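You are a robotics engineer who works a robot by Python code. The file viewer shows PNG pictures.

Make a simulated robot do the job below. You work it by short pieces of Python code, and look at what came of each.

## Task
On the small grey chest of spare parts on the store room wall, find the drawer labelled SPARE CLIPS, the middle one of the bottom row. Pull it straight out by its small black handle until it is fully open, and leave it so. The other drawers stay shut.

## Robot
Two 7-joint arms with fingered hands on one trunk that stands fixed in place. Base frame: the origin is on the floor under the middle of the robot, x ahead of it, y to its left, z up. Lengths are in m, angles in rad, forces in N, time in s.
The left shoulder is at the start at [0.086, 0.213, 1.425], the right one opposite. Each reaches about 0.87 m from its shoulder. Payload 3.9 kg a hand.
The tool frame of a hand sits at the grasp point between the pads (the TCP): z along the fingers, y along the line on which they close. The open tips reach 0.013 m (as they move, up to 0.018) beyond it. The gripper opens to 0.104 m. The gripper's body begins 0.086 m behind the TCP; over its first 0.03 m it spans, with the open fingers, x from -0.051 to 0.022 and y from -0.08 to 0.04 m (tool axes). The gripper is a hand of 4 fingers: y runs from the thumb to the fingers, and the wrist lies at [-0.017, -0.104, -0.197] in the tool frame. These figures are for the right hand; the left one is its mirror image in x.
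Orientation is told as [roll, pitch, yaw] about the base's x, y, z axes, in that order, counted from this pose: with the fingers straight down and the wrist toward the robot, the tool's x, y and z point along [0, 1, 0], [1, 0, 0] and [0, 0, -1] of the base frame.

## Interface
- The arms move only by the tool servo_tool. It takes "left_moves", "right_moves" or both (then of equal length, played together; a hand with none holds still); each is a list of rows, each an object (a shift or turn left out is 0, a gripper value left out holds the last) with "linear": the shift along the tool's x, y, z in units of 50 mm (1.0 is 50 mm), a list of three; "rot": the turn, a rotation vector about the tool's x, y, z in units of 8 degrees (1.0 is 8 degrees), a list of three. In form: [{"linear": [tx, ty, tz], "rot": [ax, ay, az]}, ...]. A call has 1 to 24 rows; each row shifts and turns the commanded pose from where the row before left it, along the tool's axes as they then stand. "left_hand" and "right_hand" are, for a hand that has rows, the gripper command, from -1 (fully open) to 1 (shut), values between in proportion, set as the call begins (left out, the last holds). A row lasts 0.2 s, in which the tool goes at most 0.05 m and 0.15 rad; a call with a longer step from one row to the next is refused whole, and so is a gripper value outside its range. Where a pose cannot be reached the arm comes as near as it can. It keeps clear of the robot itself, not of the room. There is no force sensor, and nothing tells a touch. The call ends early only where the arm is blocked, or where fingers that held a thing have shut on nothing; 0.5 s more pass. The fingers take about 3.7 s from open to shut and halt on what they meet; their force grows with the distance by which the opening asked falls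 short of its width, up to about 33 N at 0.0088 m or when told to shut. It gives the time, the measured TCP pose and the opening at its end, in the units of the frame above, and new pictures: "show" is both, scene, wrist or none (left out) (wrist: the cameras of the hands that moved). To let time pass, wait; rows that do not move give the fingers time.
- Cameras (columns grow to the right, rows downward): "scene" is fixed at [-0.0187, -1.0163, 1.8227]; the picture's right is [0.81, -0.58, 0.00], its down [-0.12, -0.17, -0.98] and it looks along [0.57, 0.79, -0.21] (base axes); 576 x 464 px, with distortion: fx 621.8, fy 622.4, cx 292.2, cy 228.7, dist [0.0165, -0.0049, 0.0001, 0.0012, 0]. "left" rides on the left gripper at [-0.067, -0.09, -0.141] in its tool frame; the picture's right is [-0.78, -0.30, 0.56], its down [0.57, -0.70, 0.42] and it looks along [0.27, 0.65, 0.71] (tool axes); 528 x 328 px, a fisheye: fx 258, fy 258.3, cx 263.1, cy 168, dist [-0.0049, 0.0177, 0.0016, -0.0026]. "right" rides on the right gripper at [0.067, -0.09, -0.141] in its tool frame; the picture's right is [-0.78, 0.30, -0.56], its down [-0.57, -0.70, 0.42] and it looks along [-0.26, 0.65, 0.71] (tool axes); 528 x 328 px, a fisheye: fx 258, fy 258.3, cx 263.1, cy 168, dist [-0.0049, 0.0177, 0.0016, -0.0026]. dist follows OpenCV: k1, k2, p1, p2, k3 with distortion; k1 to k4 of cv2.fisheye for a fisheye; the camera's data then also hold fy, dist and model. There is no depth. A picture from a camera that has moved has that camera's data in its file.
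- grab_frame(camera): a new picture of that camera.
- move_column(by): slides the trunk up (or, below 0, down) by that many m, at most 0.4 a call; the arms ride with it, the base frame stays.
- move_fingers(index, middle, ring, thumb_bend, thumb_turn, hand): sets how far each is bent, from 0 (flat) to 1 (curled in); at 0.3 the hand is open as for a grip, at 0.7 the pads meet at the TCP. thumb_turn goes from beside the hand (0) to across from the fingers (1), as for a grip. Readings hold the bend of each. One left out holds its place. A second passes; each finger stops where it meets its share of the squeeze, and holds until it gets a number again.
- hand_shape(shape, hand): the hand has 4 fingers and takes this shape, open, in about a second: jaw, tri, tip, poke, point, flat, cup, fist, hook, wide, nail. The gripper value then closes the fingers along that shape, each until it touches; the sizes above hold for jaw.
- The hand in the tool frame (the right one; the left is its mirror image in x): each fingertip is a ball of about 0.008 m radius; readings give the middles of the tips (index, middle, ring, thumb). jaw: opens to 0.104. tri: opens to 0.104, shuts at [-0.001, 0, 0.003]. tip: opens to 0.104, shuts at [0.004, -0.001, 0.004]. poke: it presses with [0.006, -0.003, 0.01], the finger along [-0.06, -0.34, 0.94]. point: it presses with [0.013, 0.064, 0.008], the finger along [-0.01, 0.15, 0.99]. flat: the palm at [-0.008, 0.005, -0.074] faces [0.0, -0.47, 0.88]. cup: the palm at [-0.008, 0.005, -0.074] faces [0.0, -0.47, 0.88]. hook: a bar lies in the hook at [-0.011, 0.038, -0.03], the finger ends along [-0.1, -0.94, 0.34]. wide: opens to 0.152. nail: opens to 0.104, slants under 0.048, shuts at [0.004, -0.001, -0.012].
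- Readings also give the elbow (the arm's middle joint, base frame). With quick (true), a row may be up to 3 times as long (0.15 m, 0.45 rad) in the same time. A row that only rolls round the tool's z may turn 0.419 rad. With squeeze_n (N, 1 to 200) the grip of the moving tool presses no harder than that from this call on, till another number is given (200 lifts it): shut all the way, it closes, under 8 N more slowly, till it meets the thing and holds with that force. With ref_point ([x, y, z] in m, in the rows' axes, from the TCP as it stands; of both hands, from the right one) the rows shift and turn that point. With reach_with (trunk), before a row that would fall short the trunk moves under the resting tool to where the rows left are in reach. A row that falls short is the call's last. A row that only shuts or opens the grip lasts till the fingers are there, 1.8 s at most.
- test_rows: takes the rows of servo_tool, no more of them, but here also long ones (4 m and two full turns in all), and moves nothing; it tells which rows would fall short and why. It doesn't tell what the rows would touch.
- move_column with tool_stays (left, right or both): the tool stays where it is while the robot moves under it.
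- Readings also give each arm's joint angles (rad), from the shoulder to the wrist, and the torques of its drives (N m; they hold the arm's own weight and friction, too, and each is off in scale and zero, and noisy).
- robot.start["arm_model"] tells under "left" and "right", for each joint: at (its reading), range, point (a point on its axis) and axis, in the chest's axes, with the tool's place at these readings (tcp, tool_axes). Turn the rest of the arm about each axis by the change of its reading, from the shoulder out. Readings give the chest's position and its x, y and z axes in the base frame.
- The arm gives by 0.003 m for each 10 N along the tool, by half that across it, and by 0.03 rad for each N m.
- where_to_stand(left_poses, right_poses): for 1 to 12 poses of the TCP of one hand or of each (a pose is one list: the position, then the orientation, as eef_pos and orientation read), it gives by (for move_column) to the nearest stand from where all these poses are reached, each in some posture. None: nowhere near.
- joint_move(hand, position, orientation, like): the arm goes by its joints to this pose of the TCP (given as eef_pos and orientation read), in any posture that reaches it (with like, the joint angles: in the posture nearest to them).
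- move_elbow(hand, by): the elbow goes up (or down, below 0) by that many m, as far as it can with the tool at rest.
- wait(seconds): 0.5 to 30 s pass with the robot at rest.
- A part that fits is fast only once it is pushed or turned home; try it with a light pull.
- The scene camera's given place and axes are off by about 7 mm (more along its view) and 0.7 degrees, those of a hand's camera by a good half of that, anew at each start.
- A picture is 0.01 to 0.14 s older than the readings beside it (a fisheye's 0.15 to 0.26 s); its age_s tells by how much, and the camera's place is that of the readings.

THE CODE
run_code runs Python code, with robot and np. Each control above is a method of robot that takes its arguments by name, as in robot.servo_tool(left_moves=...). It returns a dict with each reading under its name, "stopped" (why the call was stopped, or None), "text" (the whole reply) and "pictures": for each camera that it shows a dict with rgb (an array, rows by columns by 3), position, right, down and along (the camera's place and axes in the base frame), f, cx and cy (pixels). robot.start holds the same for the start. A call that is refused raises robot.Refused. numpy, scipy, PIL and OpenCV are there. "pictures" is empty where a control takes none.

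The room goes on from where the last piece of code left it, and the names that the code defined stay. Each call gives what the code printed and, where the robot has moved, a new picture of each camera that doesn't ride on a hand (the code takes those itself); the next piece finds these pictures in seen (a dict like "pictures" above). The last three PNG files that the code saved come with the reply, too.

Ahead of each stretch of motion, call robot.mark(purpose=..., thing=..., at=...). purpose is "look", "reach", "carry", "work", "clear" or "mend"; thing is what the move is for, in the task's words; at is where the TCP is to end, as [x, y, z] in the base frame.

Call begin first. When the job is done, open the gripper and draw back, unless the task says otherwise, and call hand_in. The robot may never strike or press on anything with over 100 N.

Request:
begin()

```text
The code runs in /workdir/runs/start0.
time_s: 0.0
left_eef_pos: [0.4845, -0.0835, 1.6694]
left_orientation: [-0.001, -0.001, 0.0]
left_gripper_width: 0.1035
left_shape: jaw
left_bend: [0.3, 0.3, 0.3, 0.3, 0.98]
left_fingertips: [[-0.0113, 0.0593, 0.0028], [0.0104, 0.0598, 0.0047], [0.0341, 0.0602, 0.0002], [0.0007, -0.0595, 0.001]]
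left_joint angles: [2.274, 0.461, -0.885, 1.108, 1.426, -2.011, 1.129]
left_joint torques: [13.32, 7.91, 5.21, -0.85, -1.12, 0.3, -0.04]
left_elbow: [0.2938, 0.1736, 1.6258]
right_eef_pos: [0.323, -0.3889, 1.7029]
right_orientation: [0.001, 0.0, 0.002]
right_gripper_width: 0.1034
right_shape: jaw
right_bend: [0.3, 0.3, 0.3, 0.3, 0.98]
right_fingertips: [[0.012, 0.0586, 0.0034], [-0.0105, 0.0596, 0.004], [-0.0345, 0.0592, -0.0003], [-0.0002, -0.06, 0.0007]]
right_joint angles: [0.527, 2.368, 0.429, 1.386, 2.281, -1.876, 0.297]
right_joint torques: [1.82, 7.1, 3.65, -3.36, -0.58, 0.77, 0.13]
right_elbow: [0.027, -0.4205, 1.6053]
trunk travel left (down, up): [-0.846, 0.094]
chest position: [-0.0003, -0.0003, 1.3932]
chest axes: [[1.0, 0.0, -0.0001], [0.0, 1.0, 0.0002], [0.0001, -0.0002, 1.0]]
at 0 s; pictures: scene
```

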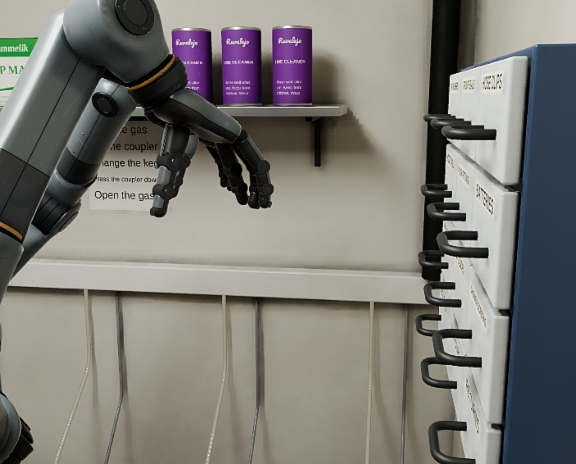

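```python
from PIL import Image
import cv2
print(robot.start.keys())
print(robot.start['arm_model'])
P={}
for c in ['scene','left','right']:
    r=robot.grab_frame(camera=c)
    p=r['pictures'][c]; P[c]=p
    print(c,{k:v for k,v in p.items() if k!='rgb'})
    im=Image.fromarray(p['rgb']); im.resize((im.width*2,im.height*2),Image.LANCZOS).save(c+'0.png')
```

```text
dict_keys(['stopped', 'text', 'time_s', 'left_eef_pos', 'left_orientation', 'left_gripper_width', 'left_shape', 'left_bend', 'left_fingertips', 'left_joint angles', 'left_joint torques', 'left_elbow', 'right_eef_pos', 'right_orientation', 'right_gripper_width', 'right_shape', 'right_bend', 'right_fingertips', 'right_joint angles', 'right_joint torques', 'right_elbow', 'trunk travel left (down, up)', 'chest position', 'chest axes', 'pictures', 'arm_model'])
{'left': {'at': [2.27504, 0.46024, -0.88541, 1.10811, 1.42576, -2.0101, 1.12905], 'range': [[-1.15192, 2.96706], [-0.40143, 2.56563], [-2.56563, 2.56563], [0.03491, 2.51327], [-2.86234, 2.86234], [-2.00713, 2.00713], [-3.00197, 3.00197]], 'point': [[0.0698, 0.1538, 0.0001], [0.0855, 0.2133, 0.0324], [0.1507, 0.2101, 0.0894], [0.2936, 0.1761, 0.2319], [0.3236, 0.0978, 0.3077], [0.3804, -0.0656, 0.4739], [0.4135, -0.0655, 0.4299]], 'axis': [[0.0, -0.9554, -0.2954], [-0.6475, -0.2251, 0.728], [-0.7523, 0.0364, -0.6578], [0.5782, -0.4421, -0.6857], [-0.0532, 0.8182, -0.5724], [-0.722, -0.4275, -0.544], [-0.6017, -0.0001, 0.7987]], 'slides': [False, False, False, False, False, False, False], 'tcp': [0.4849, -0.0823, 0.2773], 'tool_axes': [[-0.0001, 1.0, 0.0001], [1.0, 0.0001, -0.0001], [-0.0001, 0.0001, -1.0]]}, 'right': {'at': [0.52709, 2.36824, 0.42935, 1.38509, 2.2808, -1.8764, 0.29653], 'range': [[-1.15192, 2.96706], [-0.40143, 2.56563], [-2.56563, 2.56563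], [0.03491, 2.51327], [-2.86234, 2.86234], [-2.00713, 2.00713], [-3.00197, 3.00197]], 'point': [[0.0698, -0.1533, 0.0001], [0.0801, -0.222, 0.0028], [0.0593, -0.2843, 0.0595], [0.0286, -0.417, 0.2121], [0.078, -0.41, 0.3136], [0.2191, -0.4042, 0.5073], [0.2522, -0.4042, 0.4634]], 'axis': [[0.0, -0.9553, 0.2957], [-0.8642, -0.1487, -0.4806], [-0.2401, -0.7176, 0.6538], [-0.7617, 0.5567, 0.3314], [0.5471, 0.2787, 0.7893], [0.2333, -0.9563, 0.176], [0.6021, -0.0001, -0.7985]], 'slides': [False, False, False, False, False, False, False], 'tcp': [0.3236, -0.3875, 0.3108], 'tool_axes': [[-0.0001, 1.0, -0.0001], [1.0, 0.0001, 0.0003], [0.0003, -0.0001, -1.0]]}}
scene {'position': array([-0.0187, -1.0163,  1.8227]), 'right': array([ 0.8121, -0.5835,  0.    ]), 'down': array([-0.1199, -0.1669, -0.9787]), 'along': array([ 0.5711,  0.7948, -0.2055]), 'f': 621.8, 'cx': 292.2, 'cy': 228.7, 'fy': 622.4, 'dist': array([ 0.0165, -0.0049,  0.0001,  0.0012,  0.    ]), 'model': 'radial', 'age_s': 0.04}
left {'position': array([ 0.3951, -0.1504,  1.8094]), 'right': array([-0.2962, -0.7761, -0.5567]), 'down': array([-0.7003,  0.5729, -0.4261]), 'along': array([ 0.6495,  0.2637, -0.7132]), 'f': 258.0, 'cx': 263.1, 'cy': 168.0, 'fy': 258.3, 'dist': array([-0.0049,  0.0177,  0.0016, -0.0026]), 'model': 'fisheye', 'age_s': 0.191}
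right {'position': array([ 0.2332, -0.3211,  1.8448]), 'right': array([ 0.2963, -0.7759,  0.5569]), 'down': array([-0.701 , -0.5727, -0.425 ]), 'along': array([ 0.6487, -0.2644, -0.7136]), 'f': 258.0, 'cx': 263.1, 'cy': 168.0, 'fy': 258.3, 'dist': array([-0.0049,  0.0177,  0.0016, -0.0026]), 'model': 'fisheye', 'age_s': 0.178}
at 0 s; pictures: scene0.png, left0.png, right0.png
```

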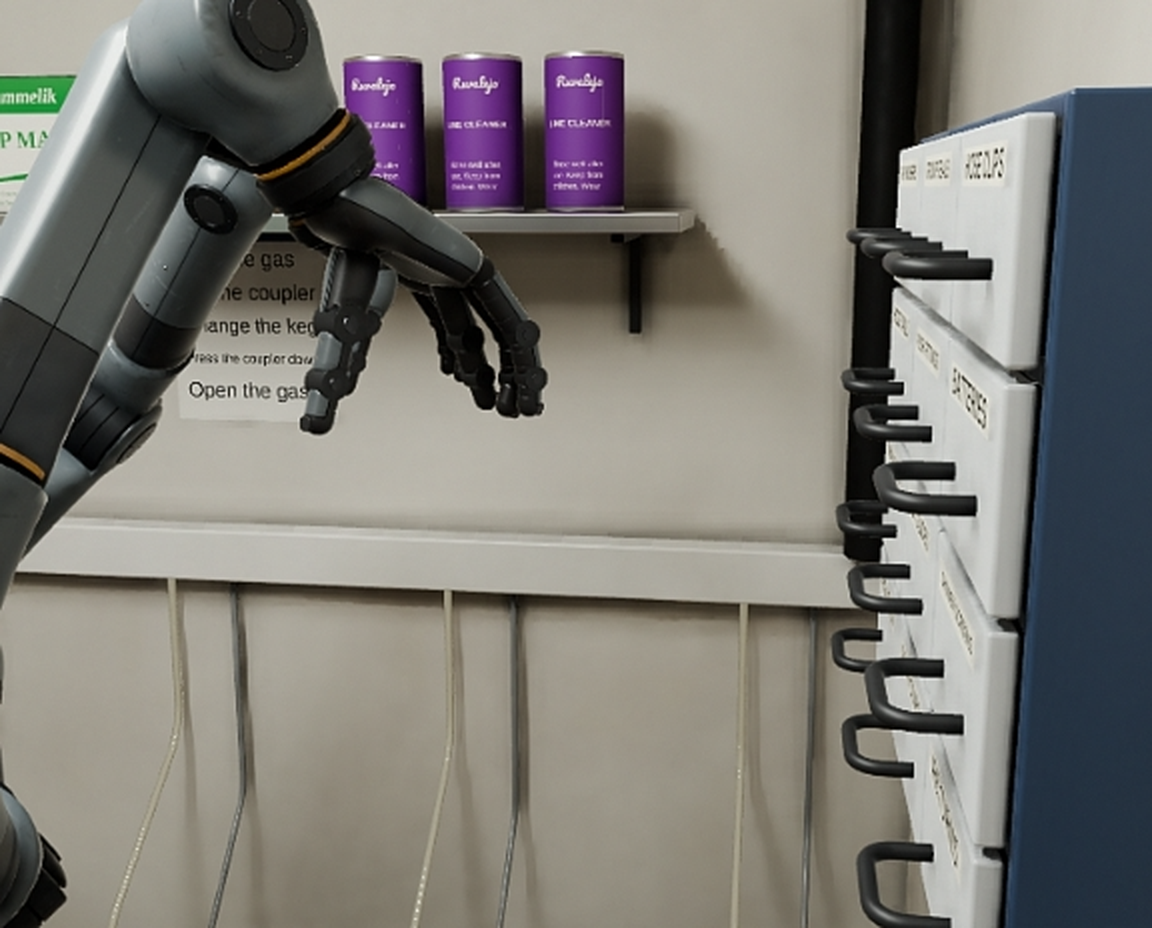

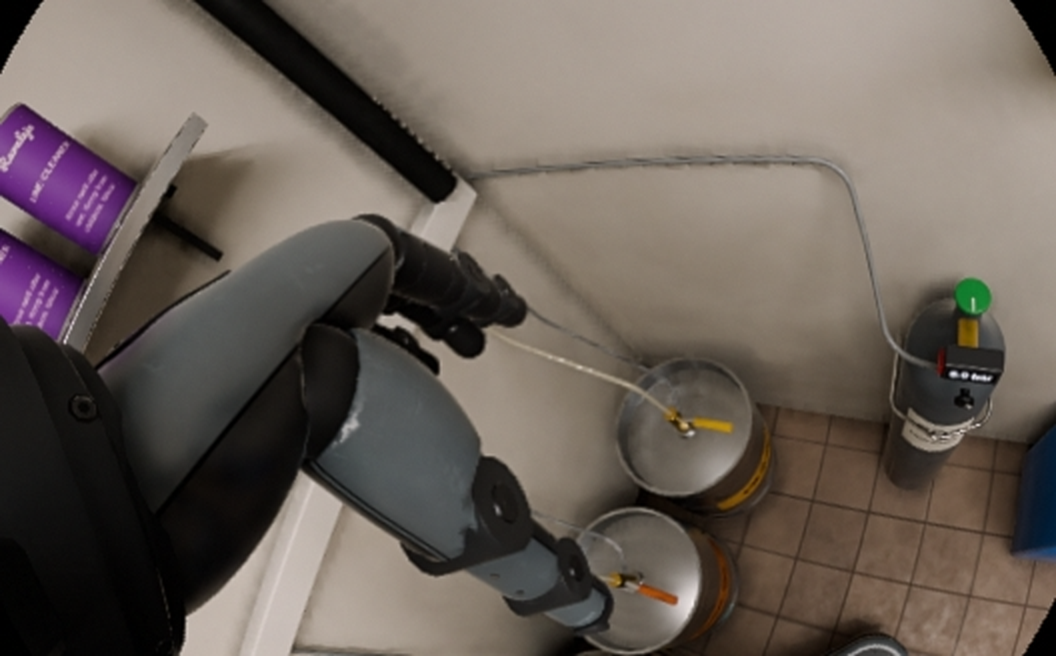

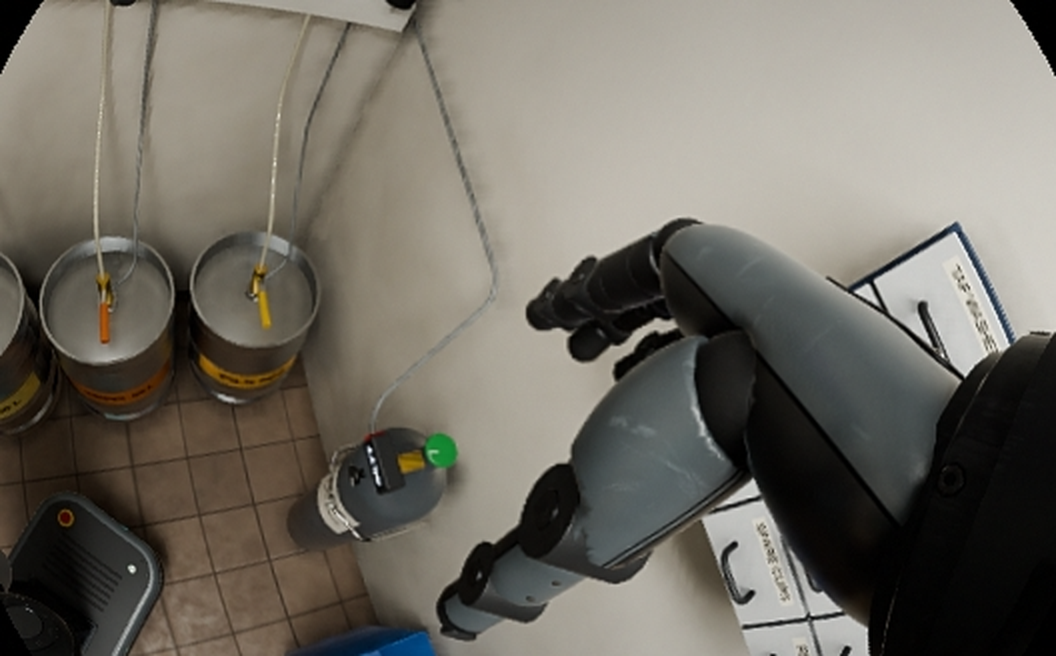

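```python
def crop(p,box,s,name,grid=10):
    from PIL import ImageDraw
    im=Image.fromarray(p['rgb']).crop(box); im=im.resize((im.width*s,im.height*s),Image.BICUBIC)
    d=ImageDraw.Draw(im)
    for x in range((box[0]//grid+1)*grid,box[2],grid):
        X=(x-box[0]+.5)*s; d.line([X,0,X,8],fill='red'); d.text((X+2,8),str(x),fill='red')
    for y in range((box[1]//grid+1)*grid,box[3],grid):
        Y=(y-box[1]+.5)*s; d.line([0,Y,8,Y],fill='red'); d.text((10,Y-4),str(y),fill='red')
    im.save(name)
crop(P['scene'],(400,290,530,464),7,'a.png')
crop(P['right'],(335,225,445,328),9,'b.png')
crop(P['scene'],(400,30,560,230),6,'c.png')
```

```text
at 0 s; pictures: a.png, b.png, c.png
```

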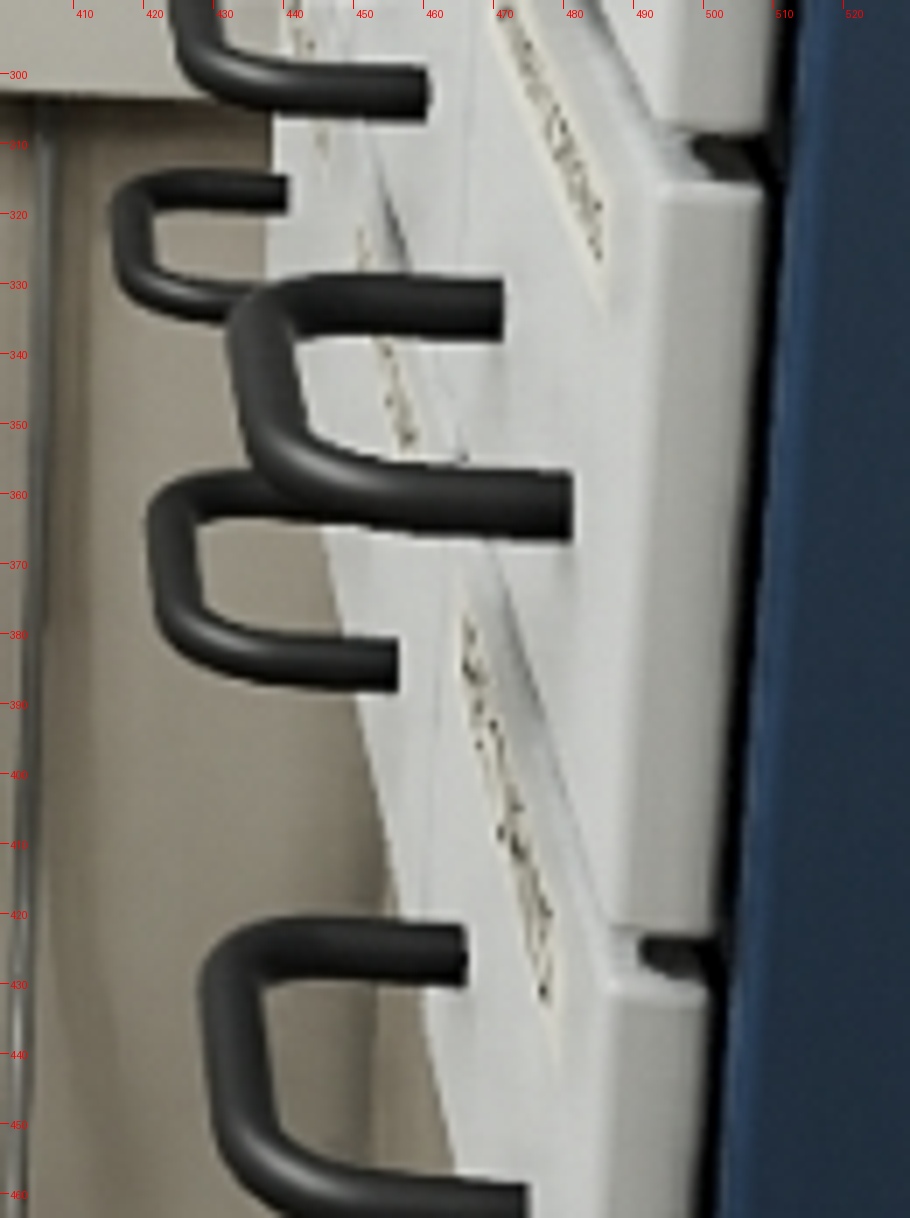

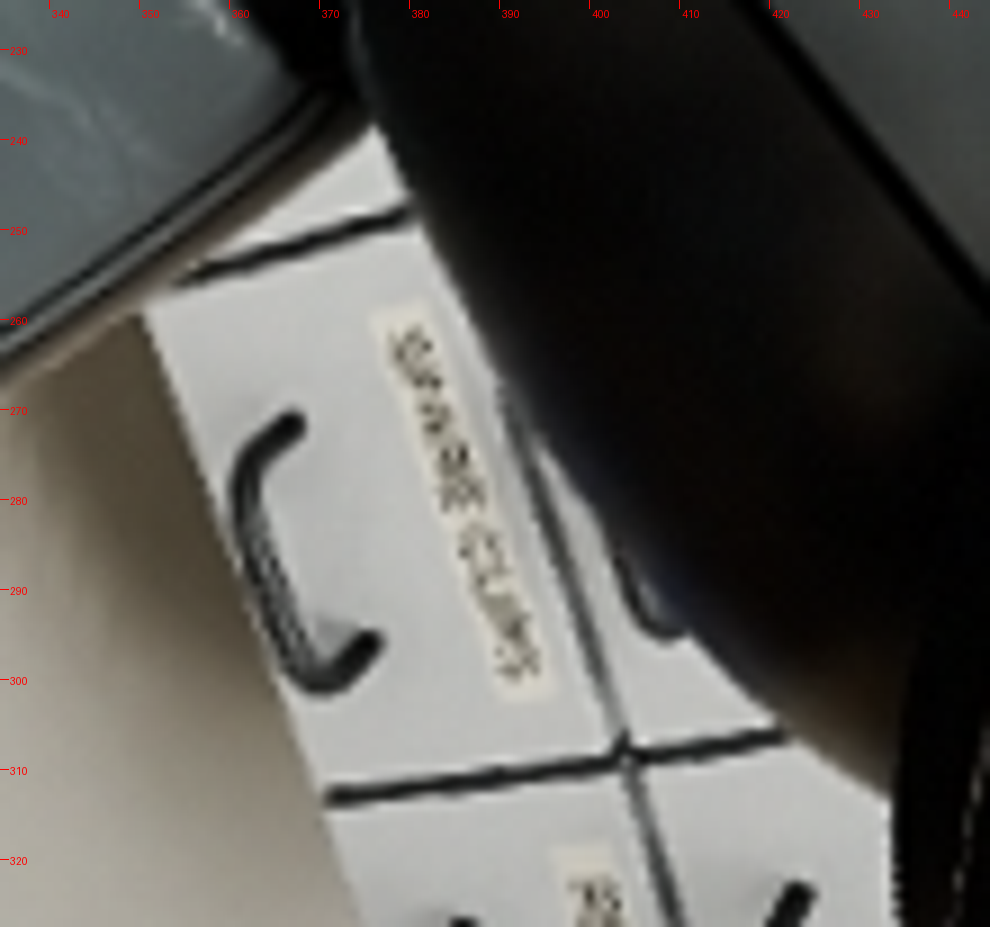

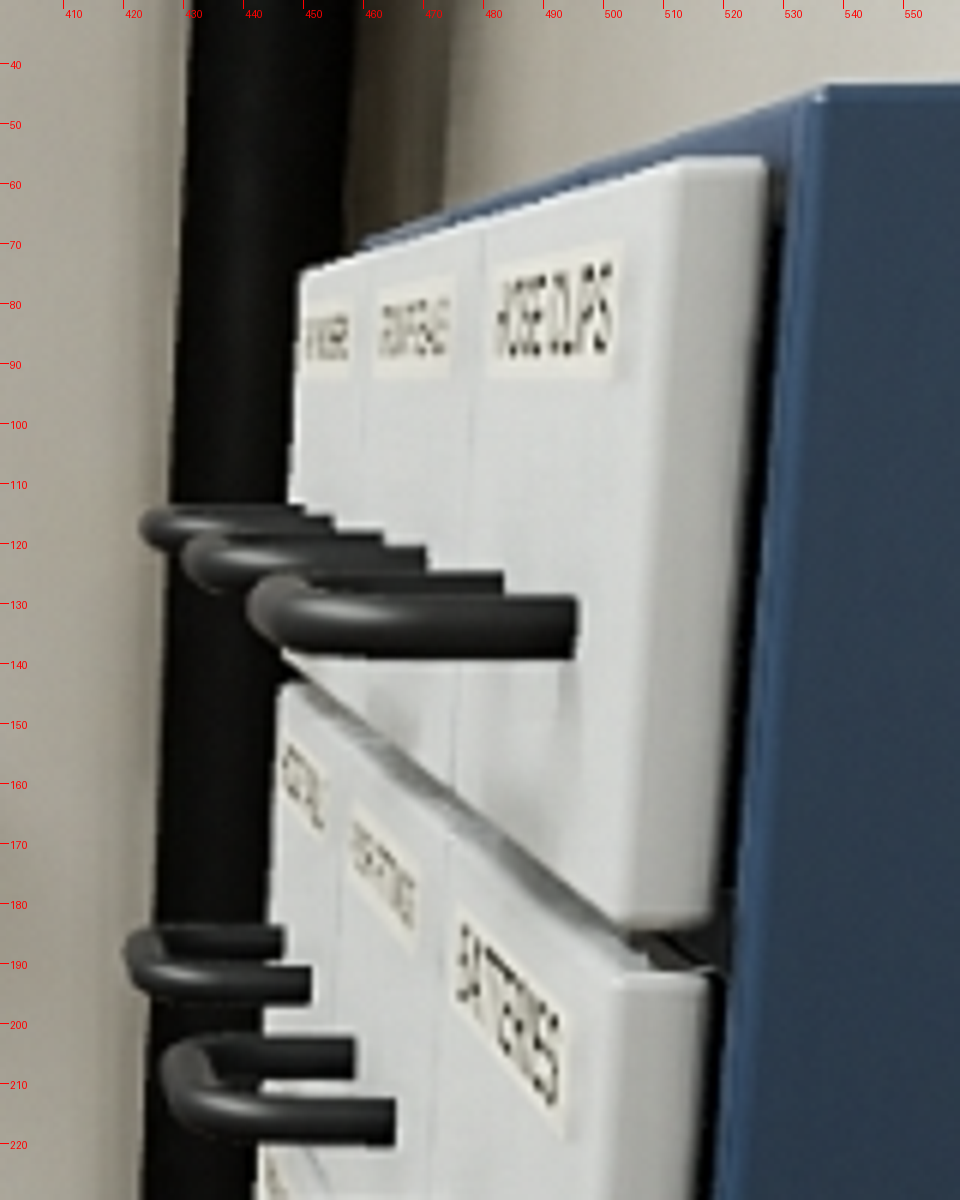

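```python
from scipy.optimize import least_squares
from scipy.spatial.transform import Rotation as Rot
def camR(p): return np.array([p['right'],p['down'],p['along']])
def K(p): return np.array([[p['f'],0,p['cx']],[0,p['fy'],p['cy']],[0,0,1.]])
def proj(p,X,dr=np.zeros(3),dt=np.zeros(3)):
    X=np.atleast_2d(X); Xc=(X-p['position']-dt)@camR(p).T
    Xc=Rot.from_rotvec(dr).apply(Xc)
    if p['model']=='fisheye':
        r=np.hypot(Xc[:,0],Xc[:,1]); th=np.arctan2(r,Xc[:,2]); k=p['dist']
        td=th*(1+k[0]*th**2+k[1]*th**4+k[2]*th**6+k[3]*th**8)
        return np.c_[p['cx']+p['f']*td*Xc[:,0]/r,p['cy']+p['fy']*td*Xc[:,1]/r]
    return cv2.projectPoints(Xc,np.zeros(3),np.zeros(3),K(p),np.array(p['dist']))[0].reshape(-1,2)
def ray(p,uv):
    uv=np.array(uv,float).reshape(1,1,2)
    if p['model']=='fisheye': n=cv2.fisheye.undistortPoints(uv,K(p),np.array(p['dist'])).ravel()
    else: n=cv2.undistortPoints(uv,K(p),np.array(p['dist'])).ravel()
    d=camR(p).T@np.array([n[0],n[1],1]); return d/np.linalg.norm(d)
def tri(obs):
    A=np.zeros((3,3));b=np.zeros(3)
    for p,uv in obs:
        d=ray(p,uv);M=np.eye(3)-np.outer(d,d);A+=M;b+=M@p['position']
    X=np.linalg.solve(A,b)
    return X,[np.linalg.norm(np.cross(X-p['position'],ray(p,uv))) for p,uv in obs]
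print(tri([(P['scene'],(456.4,384.6)),(P['right'],(375.6,295.8))]))
print(tri([(P['scene'],(471.4,333.9)),(P['right'],(423.2,323.9))]))
# (row from bottom, col (-1 far/left, 1 near/right), foot)
S=[(1,0,1,460.5,302.9),(0,-1,-1,440.6,317.4),(1,1,-1,471.4,333.9),(1,1,1,481.2,362.1),(0,0,1,456.4,384.6),(0,1,-1,466.2,426.1),(3,1,1,495.5,134),(2,-1,-1,447,186.5),(2,-1,1,451.3,193.8),(2,0,-1,458.7,206),(2,0,1,465.5,216.5)]
Rr=[(0,0,-1,366.9,271.6),(0,0,1,375.6,295.8),(1,1,-1,423.2,323.9)]
crop(P['right'],(410,100,528,200),9,'b.png')
```

```text
(array([ 0.38192103, -0.69952536,  1.58598632]), [np.float64(0.0018733625339423176), np.float64(0.0018733625339424239)])
(array([ 0.33383978, -0.74837474,  1.65839547]), [np.float64(0.0021070263954248787), np.float64(0.0021070263954248744)])
at 0 s; pictures: b.png
```

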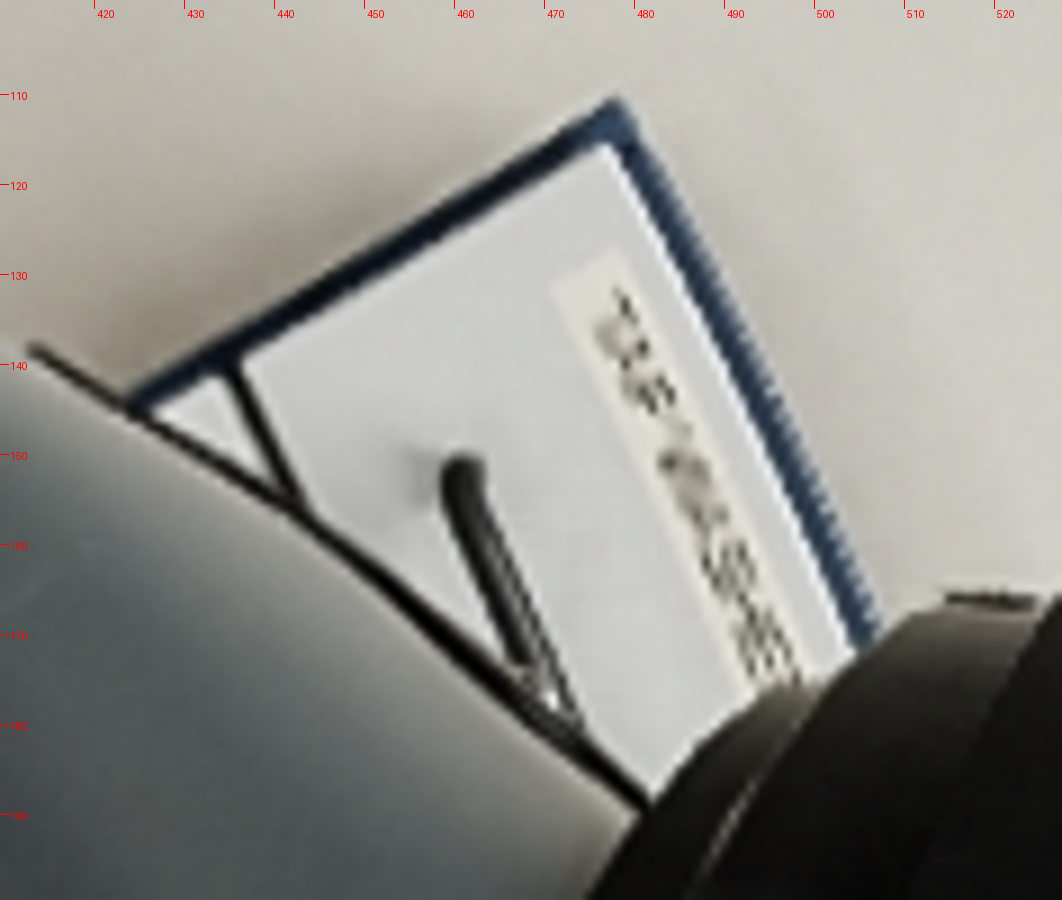

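```python
Rr=[(0,0,-1,366.9,271.6),(0,0,1,375.6,295.8),(1,1,-1,423.2,323.9),(3,-1,-1,461.0,152.3)]
def axes(q):
    n=np.array([np.cos(q[3]),np.sin(q[3]),0]) # into the chest
    u=np.array([n[1],-n[0],0]) # to the right, facing the chest
    return n,u
def foot(q,r,c,f):
    n,u=axes(q); return q[:3]+u*(c*q[4]+f*q[6])+np.array([0,0,r*q[5]])
def res(q):
    o=[]
    for r,c,f,x,y in S: o+=list((proj(P['scene'],foot(q,r,c,f),q[7:10],q[10:13])[0]-[x,y])/0.5)
    for r,c,f,x,y in Rr: o+=list((proj(P['right'],foot(q,r,c,f),q[13:16],q[16:19])[0]-[x,y])/0.5)
    o+=list(q[7:10]/0.008)+list(q[10:13]/0.005)+list(q[13:16]/0.005)+list(q[16:19]/0.003)
    return np.array(o)
q0=np.r_[0.4,-0.68,1.586,-0.8,0.11,0.07,0.025,np.zeros(12)]
s=least_squares(res,q0); q=s.x
np.set_printoptions(precision=4,suppress=True,linewidth=150)
print(q,np.degrees(q[3])); print(s.fun); print(np.sqrt(np.diag(np.linalg.inv(s.jac.T@s.jac)))[:7])
n,u=axes(q); print(n,u)
for d in [0.02,0.025,0.028,0.03,0.032]:
    print(d,proj(P['scene'],q[:3]-n*d,q[7:10],q[10:13]),proj(P['right'],q[:3]-n*d,q[13:16],q[16:19]))
print('depth',(foot(q,0,0,1)-P['scene']['position'])@P['scene']['along'])
```

```text
[ 0.3994 -0.6824  1.5848 -0.7757  0.1172  0.0728  0.0243  0.0051 -0.001  -0.0048  0.0014 -0.0006  0.004   0.0005  0.0016 -0.001  -0.0005  0.0002
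 -0.0015] -44.44535742200796
[ 0.4363  0.2099  0.023  -0.6513 -0.0456 -0.0407 -0.1991 -0.1879 -0.0375  0.003  -0.1425  0.2248  0.1096 -0.3117 -0.3031  0.5855 -0.0138  0.2079
  0.3072 -0.0089 -0.1173  0.0533  0.0377  0.0934 -0.078   0.0329 -0.0741 -0.0822 -0.0173  0.0127  0.6383 -0.1233 -0.5946  0.2736 -0.1176  0.8093
  0.1096  0.3205 -0.2007 -0.1642  0.0706 -0.4856]
[0.004  0.0034 0.0038 0.0067 0.0011 0.0007 0.0004]
[ 0.7139 -0.7002  0.    ] [-0.7002 -0.7139  0.    ]
0.02 [[430.4504 370.8105]] [[365.9658 289.0295]]
0.025 [[424.7325 370.457 ]] [[364.5552 290.3613]]
0.028 [[421.3098 370.2456]] [[363.6956 291.1693]]
0.03 [[419.0312 370.1049]] [[363.1169 291.7116]]
0.032 [[416.7553 369.9645]] [[362.5337 292.257 ]]
depth 0.5294732299406854
at 0 s; pictures: none, as the robot has not moved
```

```python
def floorpt(p,uv):
    d=ray(p,uv); return p['position']-d*p['position'][2]/d[2]
for p,uv in [(P['left'],(390,203)),(P['left'],(505,220)),(P['right'],(155,195)),(P['right'],(185,300))]:
    X=floorpt(p,uv); print(X,(X-q[:3])@n)
R0=np.array([[0,1,0],[1,0,0],[0,0,-1.]]).T
def o2R(o): return Rot.from_euler('xyz',o).as_matrix()@R0
def R2o(R): return Rot.from_matrix(R@R0.T).as_euler('xyz')
up=np.array([0,0,1.])
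def Rg(th,n=n):
    z=n*np.cos(th)-up*np.sin(th); y=up*np.cos(th)+n*np.sin(th); return np.c_[np.cross(y,z),y,z]
H=q[:3]-0.025*n
for th in [0.02,0.17,0.35]:
    poses=[list(H-n*d)+list(R2o(Rg(th))) for d in [0,0.05,0.1,0.15,0.2]]
    print(th,robot.where_to_stand(right_poses=poses)['text'])
def rows_between(p0,Ra,wps):
    rows=[];p,R=np.array(p0),Ra
    for p1,R1 in wps:
        rows.append({'linear':list(map(float,R.T@(p1-p)/0.05)),'rot':list(map(float,Rot.from_matrix(R.T@R1).as_rotvec()/np.radians(8)))}); p,R=p1,R1
    return rows
def line(p0,Ra,p1,Rb,N):
    rv=Rot.from_matrix(Ra.T@Rb).as_rotvec()
    return [(p0+(p1-p0)*t,Ra@Rot.from_rotvec(rv*t).as_matrix()) for t in np.arange(1,N+1)/N]
p0=np.array(robot.start['right_eef_pos']);Ra=o2R(robot.start['right_orientation'])
for th in [0.02,0.17]:
    w=line(p0,Ra,H-n*0.08,Rg(th),14)+line(H-n*0.08,Rg(th),H,Rg(th),2)+line(H,Rg(th),H-n*0.21,Rg(th),7)
    r=robot.test_rows(right_moves=rows_between(p0,Ra,w)); print(r)
```

```text
[ 1.043  -0.2678  0.    ] 0.16913922354648153
[ 0.4392 -0.8622  0.    ] 0.15428213717803227
[ 1.033  -0.2869  0.    ] 0.1753748582299967
[ 0.457  -0.8497  0.    ] 0.15825574539837492
0.02 by: -0.1
0.17 by: -0.1
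0.35 by: 0.0
{'stopped': None, 'text': 'right hand would fall short: row 22, 23 (row 22: joint 1, 4 at its end (1 is at the shoulder); short by 0.017 m and 0.0 rad; the last pose is in reach with the trunk moved by -0.05 m; with reach_with the robot looks for a place from which the rows are in reach)\nright fingertips at the last pose, as now bent (base frame): [[0.244, -0.511, 1.644], [0.228, -0.528, 1.645], [0.208, -0.542, 1.645], [0.232, -0.517, 1.525]]', 'right hand would fall short': 'row 22, 23 (row 22: joint 1, 4 at its end (1 is at the shoulder); short by 0.017 m and 0.0 rad; the last pose is in reach with the trunk moved by -0.05 m; with reach_with the robot looks for a place from which the rows are in reach)', 'right fingertips at the last pose, as now bent (base frame)': [[0.244, -0.511, 1.644], [0.228, -0.528, 1.645], [0.208, -0.542, 1.645], [0.232, -0.517, 1.525]], 'pictures': {}}
{'stopped': None, 'text': 'right hand would fall short: row 21, 22, 23 (row 21: joint 1, 4 at its end (1 is at the shoulder); short by 0.012 m and 0.0 rad; the last pose is in reach with the trunk moved by -0.05 m; with reach_with the robot looks for a place from which the rows are in reach)\nright fingertips at the last pose, as now bent (base frame): [[0.25, -0.517, 1.643], [0.235, -0.534, 1.644], [0.215, -0.548, 1.644], [0.226, -0.51, 1.526]]', 'right hand would fall short': 'row 21, 22, 23 (row 21: joint 1, 4 at its end (1 is at the shoulder); short by 0.012 m and 0.0 rad; the last pose is in reach with the trunk moved by -0.05 m; with reach_with the robot looks for a place from which the rows are in reach)', 'right fingertips at the last pose, as now bent (base frame)': [[0.25, -0.517, 1.643], [0.235, -0.534, 1.644], [0.215, -0.548, 1.644], [0.226, -0.51, 1.526]], 'pictures':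 {}}
at 0 s; pictures: scene
```

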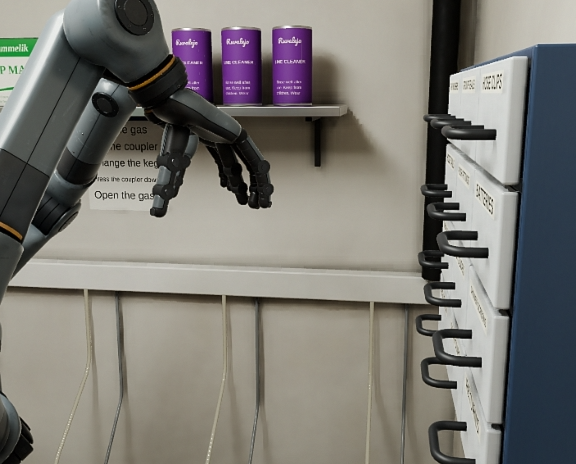

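```python
G=Rg(0.05)
pre=H-n*0.06
robot.mark(purpose='reach',thing='handle of the SPARE CLIPS drawer',at=[float(v) for v in H])
r=robot.move_column(by=-0.14)
r=robot.hand_shape(shape='tri',hand='right'); print(r['text'])
p0=np.array(r['right_eef_pos']);Ra=o2R(r['right_orientation'])
w=line(p0,Ra,pre,G,14)+line(pre,G,H,G,2)+line(H,G,H-n*0.21,G,7)
print(robot.test_rows(right_moves=rows_between(p0,Ra,w))['text'])
```

```text
time_s: 3.2
left_eef_pos: [0.4853, -0.0826, 1.5307]
left_orientation: [-0.001, -0.001, 0.0]
left_gripper_width: 0.1035
left_shape: jaw
left_bend: [0.3, 0.3, 0.3, 0.3, 0.98]
left_fingertips: [[-0.0113, 0.0593, 0.0028], [0.0104, 0.0598, 0.0047], [0.0341, 0.0602, 0.0002], [0.0007, -0.0595, 0.001]]
left_joint angles: [2.276, 0.459, -0.885, 1.105, 1.424, -2.011, 1.127]
left_joint torques: [12.84, 8.05, 5.15, -0.85, -1.14, 0.27, -0.08]
left_elbow: [0.2938, 0.1739, 1.4864]
right_eef_pos: [0.3237, -0.3886, 1.5632]
right_orientation: [0.001, 0.0, 0.002]
right_gripper_width: 0.1038
right_shape: tri
right_bend: [0.3, 0.3, 0.93, 0.3, 0.98]
right_fingertips: [[0.012, 0.0586, 0.0034], [-0.0105, 0.0596, 0.004], [-0.03, -0.0064, -0.0506], [-0.0002, -0.06, 0.0007]]
right_joint angles: [0.527, 2.367, 0.429, 1.386, 2.281, -1.876, 0.297]
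right_joint torques: [1.93, 6.48, 3.66, -3.23, -0.6, 0.81, 0.13]
right_elbow: [0.0309, -0.4186, 1.4656]
trunk travel left (down, up): [-0.706, 0.234]
chest position: [0.0003, 0.0, 1.2526]
chest axes: [[1.0, 0.0, -0.0001], [0.0, 1.0, 0.0002], [0.0001, -0.0002, 1.0]]
every row is in reach
right fingertips at the last pose, as now bent (base frame): [[0.244, -0.512, 1.644], [0.229, -0.529, 1.645], [0.174, -0.502, 1.581], [0.23, -0.515, 1.525]]
at 3 s; pictures: scene
```

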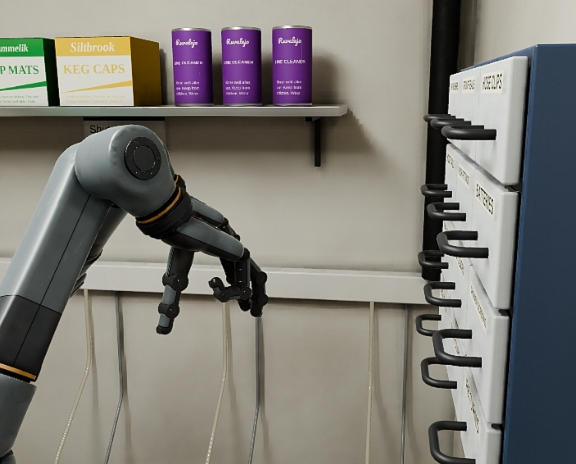

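```python
w=line(p0,Ra,pre,G,14)
r=robot.servo_tool(right_moves=rows_between(p0,Ra,w),right_hand=0.25,show='none')
def rep(r):
    print('stopped',r['stopped'],'t',r['time_s'])
    for k in ['right_eef_pos','right_orientation','right_gripper_width','right_bend','right_fingertips','right_joint angles','right_joint torques','right_elbow','chest position']: print(k,r[k])
    d=np.array(r['right_eef_pos'])-H; print('n,u,z',d@n,d@u,d[2],'rot err',Rot.from_matrix(G.T@o2R(r['right_orientation'])).as_rotvec())
rep(r)
P1={c:robot.grab_frame(camera=c)['pictures'][c] for c in ['scene','right']}
r1=r
crop(P1['right'],(0,0,528,328),2,'a.png',50)
crop(P1['scene'],(280,280,500,464),5,'b.png')
```

```text
stopped None t 7.1
right_eef_pos [0.3391, -0.6214, 1.586]
right_orientation [0.004, -1.518, -0.78]
right_gripper_width 0.0362
right_bend [0.55, 0.55, 0.95, 0.56, 1.0]
right_fingertips [[0.0096, 0.0271, 0.0039], [-0.0109, 0.0264, 0.0043], [-0.0304, -0.0071, -0.0541], [0.0001, -0.0281, 0.0032]]
right_joint angles [0.464, 0.984, 0.92, 2.138, 0.225, -1.009, 0.168]
right_joint torques [5.42, 11.13, 0.67, 1.63, 0.03, 1.0, 0.11]
right_elbow [0.1886, -0.4692, 1.1437]
chest position [0.0002, 0.0001, 1.2524]
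n,u,z -0.06078645186755389 -0.0013584825267043395 0.0012078373840573864 rot err [ 0.0028 -0.0003  0.0002]
at 7 s; pictures: scene, a.png, b.png
```

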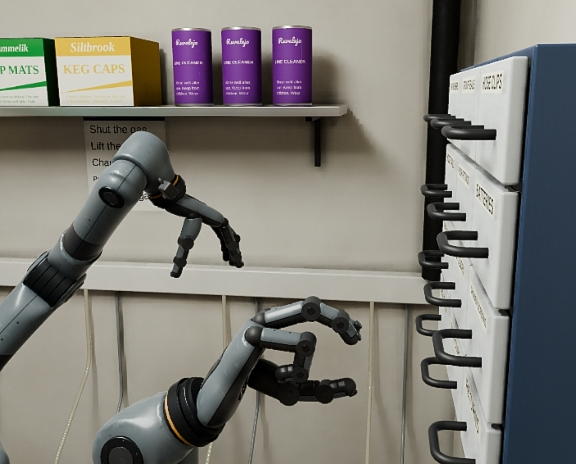

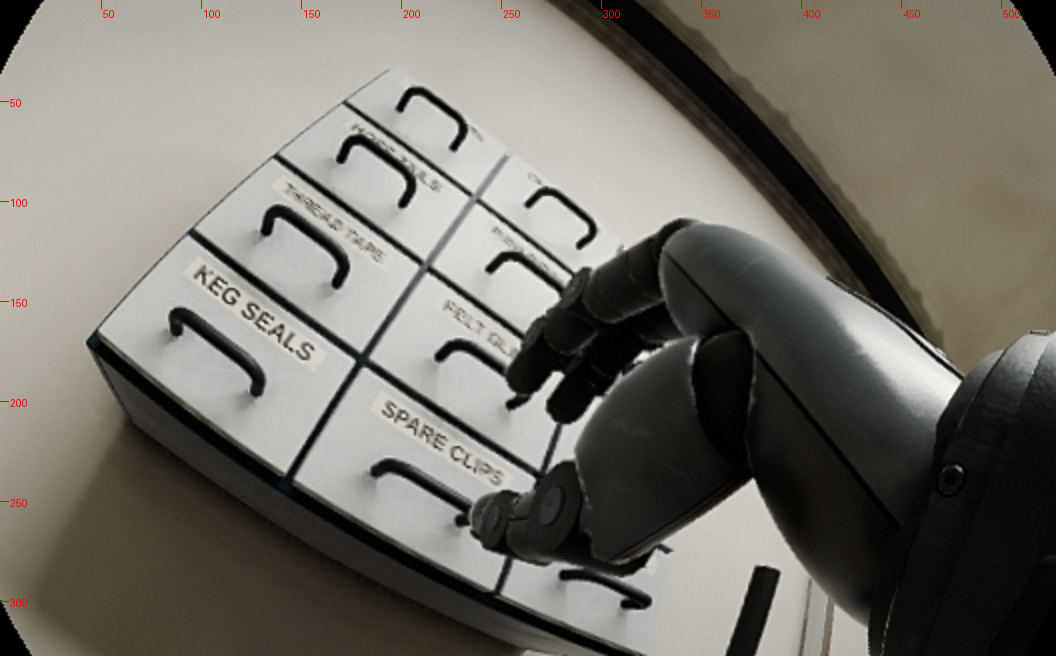

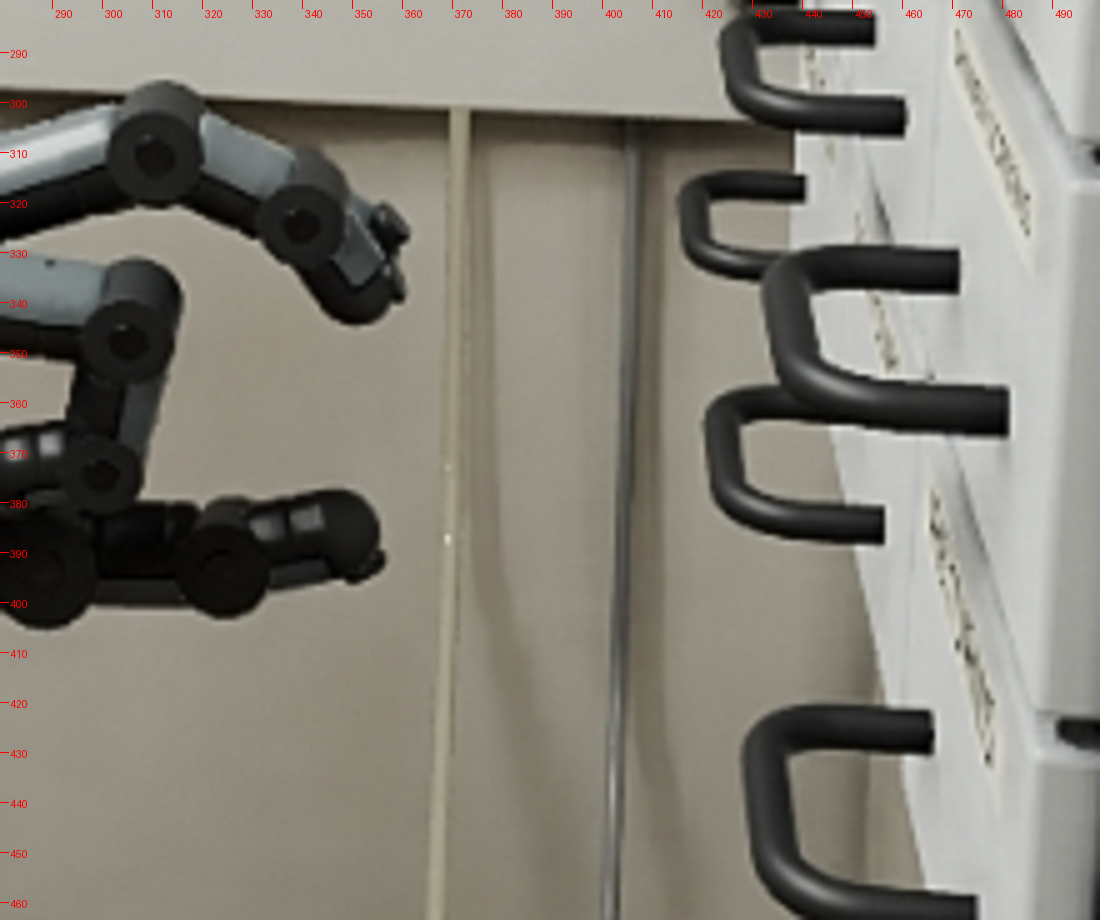

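```python
R1=[(0,-1,-1,176,332),(0,-1,1,256,391),(0,0,-1,376,472),(0,0,1,461,521),(0,1,-1,564,576),(0,1,1,626,605),(1,-1,-1,266,232),(1,-1,1,337,285),(1,0,-1,441,357),(1,0,1,512,405),(2,-1,-1,341,159),(2,-1,1,403,204),(2,0,-1,490,270),(3,-1,-1,400,108),(3,-1,1,454,147),(3,0,-1,529,204),(3,0,1,581,245)]
R1=[(a,b,c,x/2-.5,y/2-.5) for a,b,c,x,y in R1]
def tips(r): return np.array(r['right_eef_pos'])+np.array(r['right_fingertips'])@o2R(r['right_orientation']).T
T1=tips(r1)
def res2(q):
    o=[]
    for r,c,f,x,y in S: o+=list((proj(P['scene'],foot(q,r,c,f),q[7:10],q[10:13])[0]-[x,y])/0.5)
    for r,c,f,x,y in Rr: o+=list((proj(P['right'],foot(q,r,c,f),q[13:16],camR(P['right']).T@q[16:19])[0]-[x,y])/0.7)
    for r,c,f,x,y in R1: o+=list((proj(P1['right'],foot(q,r,c,f),q[13:16],camR(P1['right']).T@q[16:19])[0]-[x,y])/0.7)
    o+=list((proj(P1['scene'],T1[3],q[7:10],q[10:13])[0]-[346.5,386])/1.5)
    o+=list((proj(P1['scene'],T1[1],q[7:10],q[10:13])[0]-[350.5,335.5])/1.5)
    o+=list(q[7:10]/0.008)+list(q[10:13]/0.005)+list(q[13:16]/0.005)+list(q[16:19]/0.003)
    return np.array(o)
s=least_squares(res2,q); q2=s.x
print(q2,np.degrees(q2[3])); print(s.fun); print(np.sqrt(np.diag(np.linalg.inv(s.jac.T@s.jac)))[:7])
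n2,u2=axes(q2); H2=q2[:3]-0.025*n2; print(H2,(H2-H)@n,(H2-H)@u)
def overlay(p,pts,box,s,name,cam):
    crop(p,box,s,name); im=Image.open(name)
    from PIL import ImageDraw
    d=ImageDraw.Draw(im)
    uv=proj(p,pts,q2[7:10],q2[10:13]) if cam=='scene' else proj(p,pts,q2[13:16],camR(p).T@q2[16:19])
    for x,y in uv:
        X=(x-box[0]+.5)*s;Y=(y-box[1]+.5)*s; d.ellipse([X-3,Y-3,X+3,Y+3],fill='lime')
    im.save(name)
pts=np.vstack([T1,H2,H2+u2*.012,H2-u2*.012,foot(q2,0,0,1),foot(q2,0,0,-1)])
overlay(P1['right'],pts,(160,140,330,300),6,'a.png','right')
overlay(P1['scene'],pts,(300,290,480,420),6,'b.png','scene')
```

```text
[ 0.4071 -0.6898  1.5775 -0.7839  0.1185  0.0742  0.0247  0.007  -0.0098 -0.0069 -0.0008 -0.0096  0.0022  0.0015  0.0046  0.0006 -0.0007 -0.0009
  0.004 ] -44.91224277503835
[ 0.3983  0.5104 -0.1679 -0.2643 -0.1804 -0.0404 -0.2957 -0.0945 -0.1399  0.5243 -0.3405  0.1903  0.2097 -0.409  -0.3934  0.1557 -0.0322 -0.0645
  0.2676 -0.2437 -0.0797  0.0044  0.4543 -0.491   0.0824 -0.5326 -0.4396 -0.775   0.8244  0.988  -0.0232 -0.9501  0.0918  0.2339  0.6035  0.0618
 -0.0035  0.4732  0.4298 -0.1076  0.1882 -0.1836 -0.0928 -0.5173 -0.1857 -1.0689 -0.6318 -0.1026 -0.3819  0.4335 -0.0437  0.3103 -0.2284  0.2594
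  0.318  -0.5304 -0.0123  0.5967 -0.264   0.6563 -0.2732  0.7217 -0.7046  0.6192  1.0843 -0.3636  1.4679 -0.1217  0.8738 -1.2192 -0.8576 -0.1599
 -1.911   0.4359  0.303   0.9102  0.1165 -0.2204 -0.3037  1.3394]
[0.0009 0.0013 0.0007 0.0042 0.0007 0.0004 0.0002]
[ 0.3894 -0.6721  1.5775] 0.01064626218614127 -0.00034345148444832004
at 7 s; pictures: a.png, b.png
```

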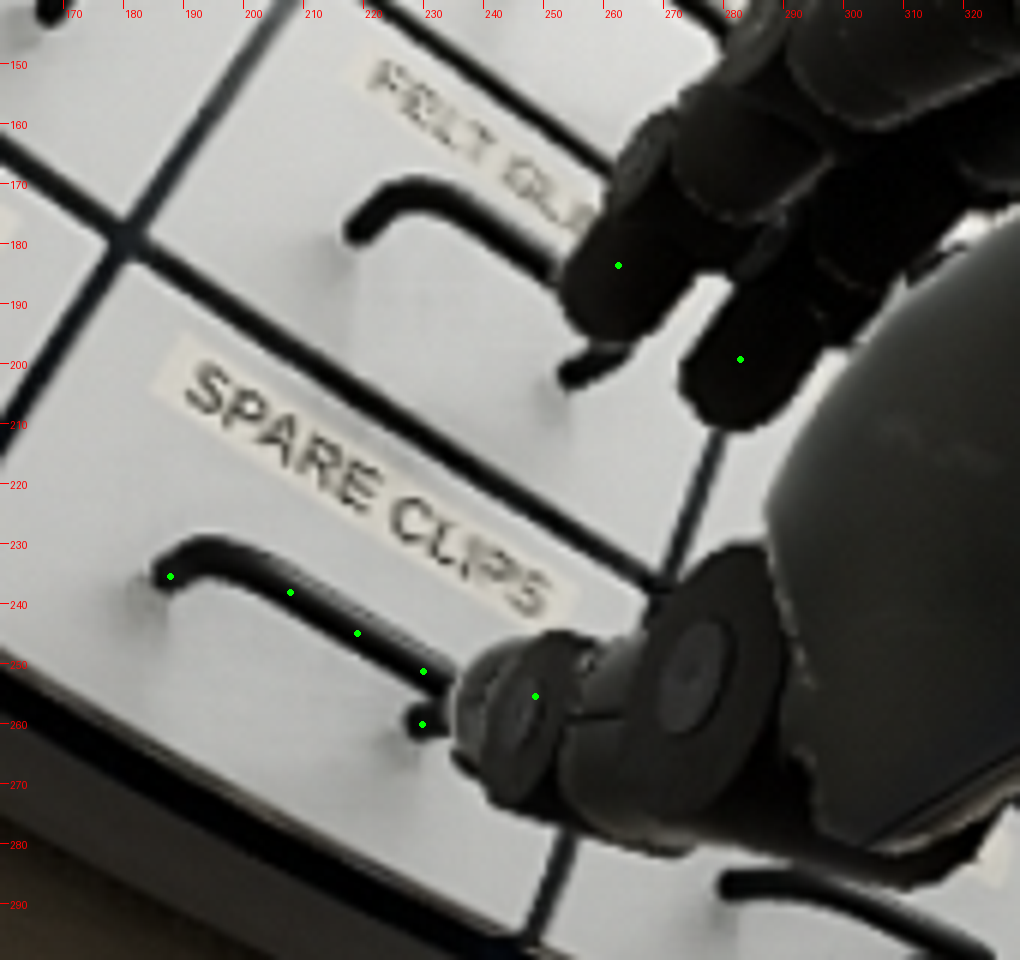

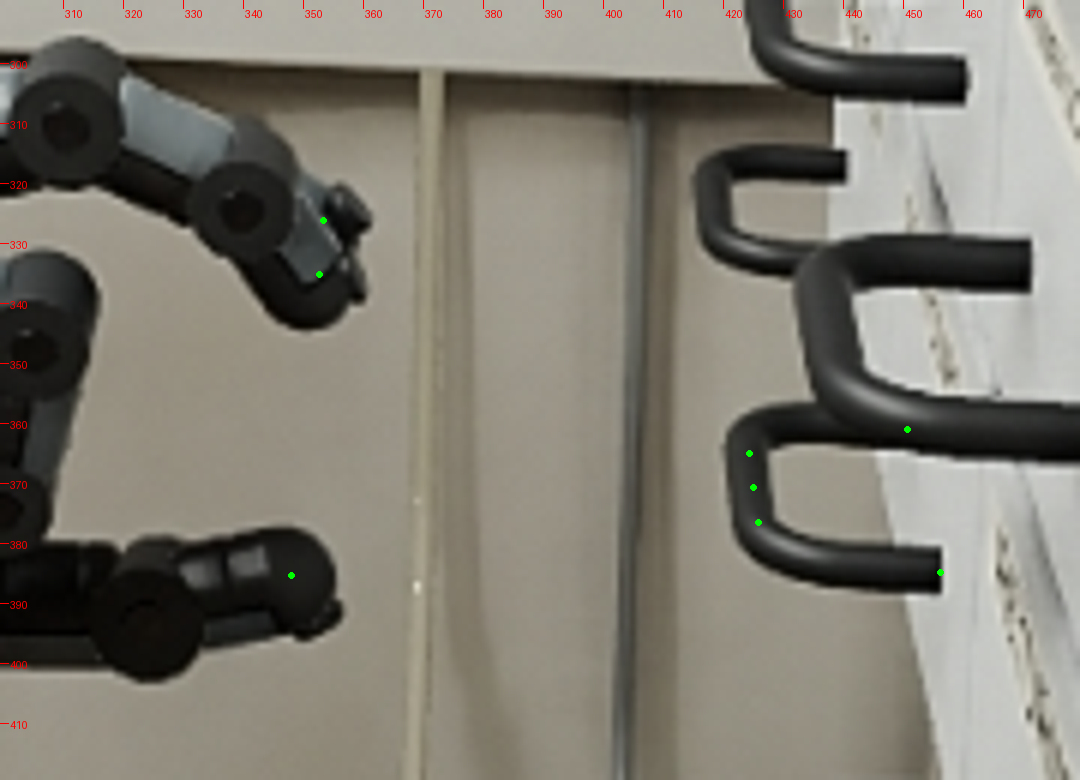

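```python
cur_p,cur_R=np.array(r1['right_eef_pos']),o2R(r1['right_orientation'])
H=H2;n=n2;u=u2;G=Rg(0.05,n)
tgt=H+n*0.001-u*0.0005
robot.mark(purpose='reach',thing='handle of the SPARE CLIPS drawer',at=[float(v) for v in tgt])
w=[]
d=tgt-cur_p; dn=n*(d@n); dl=d-dn
rv=Rot.from_matrix(cur_R.T@G).as_rotvec()
for a,b in [(0.25,0.4),(0.52,0.75),(0.76,0.95),(0.92,1),(1,1)]:
    w.append((cur_p+dn*a+dl*b,cur_R@Rot.from_rotvec(rv*b).as_matrix()))
r=robot.servo_tool(right_moves=rows_between(cur_p,cur_R,w)); rep(r)
def look(r,off=0):
    Pp={c:robot.grab_frame(camera=c)['pictures'][c] for c in ['scene','right']}
    pts=np.vstack([tips(r),np.array([H2,H2+u2*.012,H2-u2*.012,foot(q2,0,0,1),foot(q2,0,0,-1)])-n*off])
    overlay(Pp['right'],pts,(180,130,350,280),6,'a.png','right')
    x0=int(330-off*1100)
    overlay(Pp['scene'],pts,(x0,290,500,440),max(3,int(1050/(500-x0))),'b.png','scene')
    return Pp
P2=look(r); r2=r
```

```text
stopped None t 8.6
right_eef_pos [0.391, -0.6744, 1.5779]
right_orientation [-0.001, -1.52, -0.782]
right_gripper_width 0.0362
right_bend [0.55, 0.55, 0.95, 0.56, 1.0]
right_fingertips [[0.0096, 0.0271, 0.0039], [-0.0109, 0.0264, 0.0043], [-0.0304, -0.0071, -0.0541], [0.0001, -0.0281, 0.0032]]
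right_joint angles [0.511, 0.972, 0.845, 1.925, 0.176, -0.808, 0.148]
right_joint torques [7.56, 12.14, 1.07, 3.1, -0.17, 1.07, 0.12]
right_elbow [0.1994, -0.4632, 1.1483]
chest position [0.0003, 0.0, 1.2524]
n,u,z 0.0027356094545258574 0.00045850661392119146 0.0003877500115767596 rot err [ 0.0008  0.0009 -0.0001]
at 9 s; pictures: scene, a.png, b.png
```

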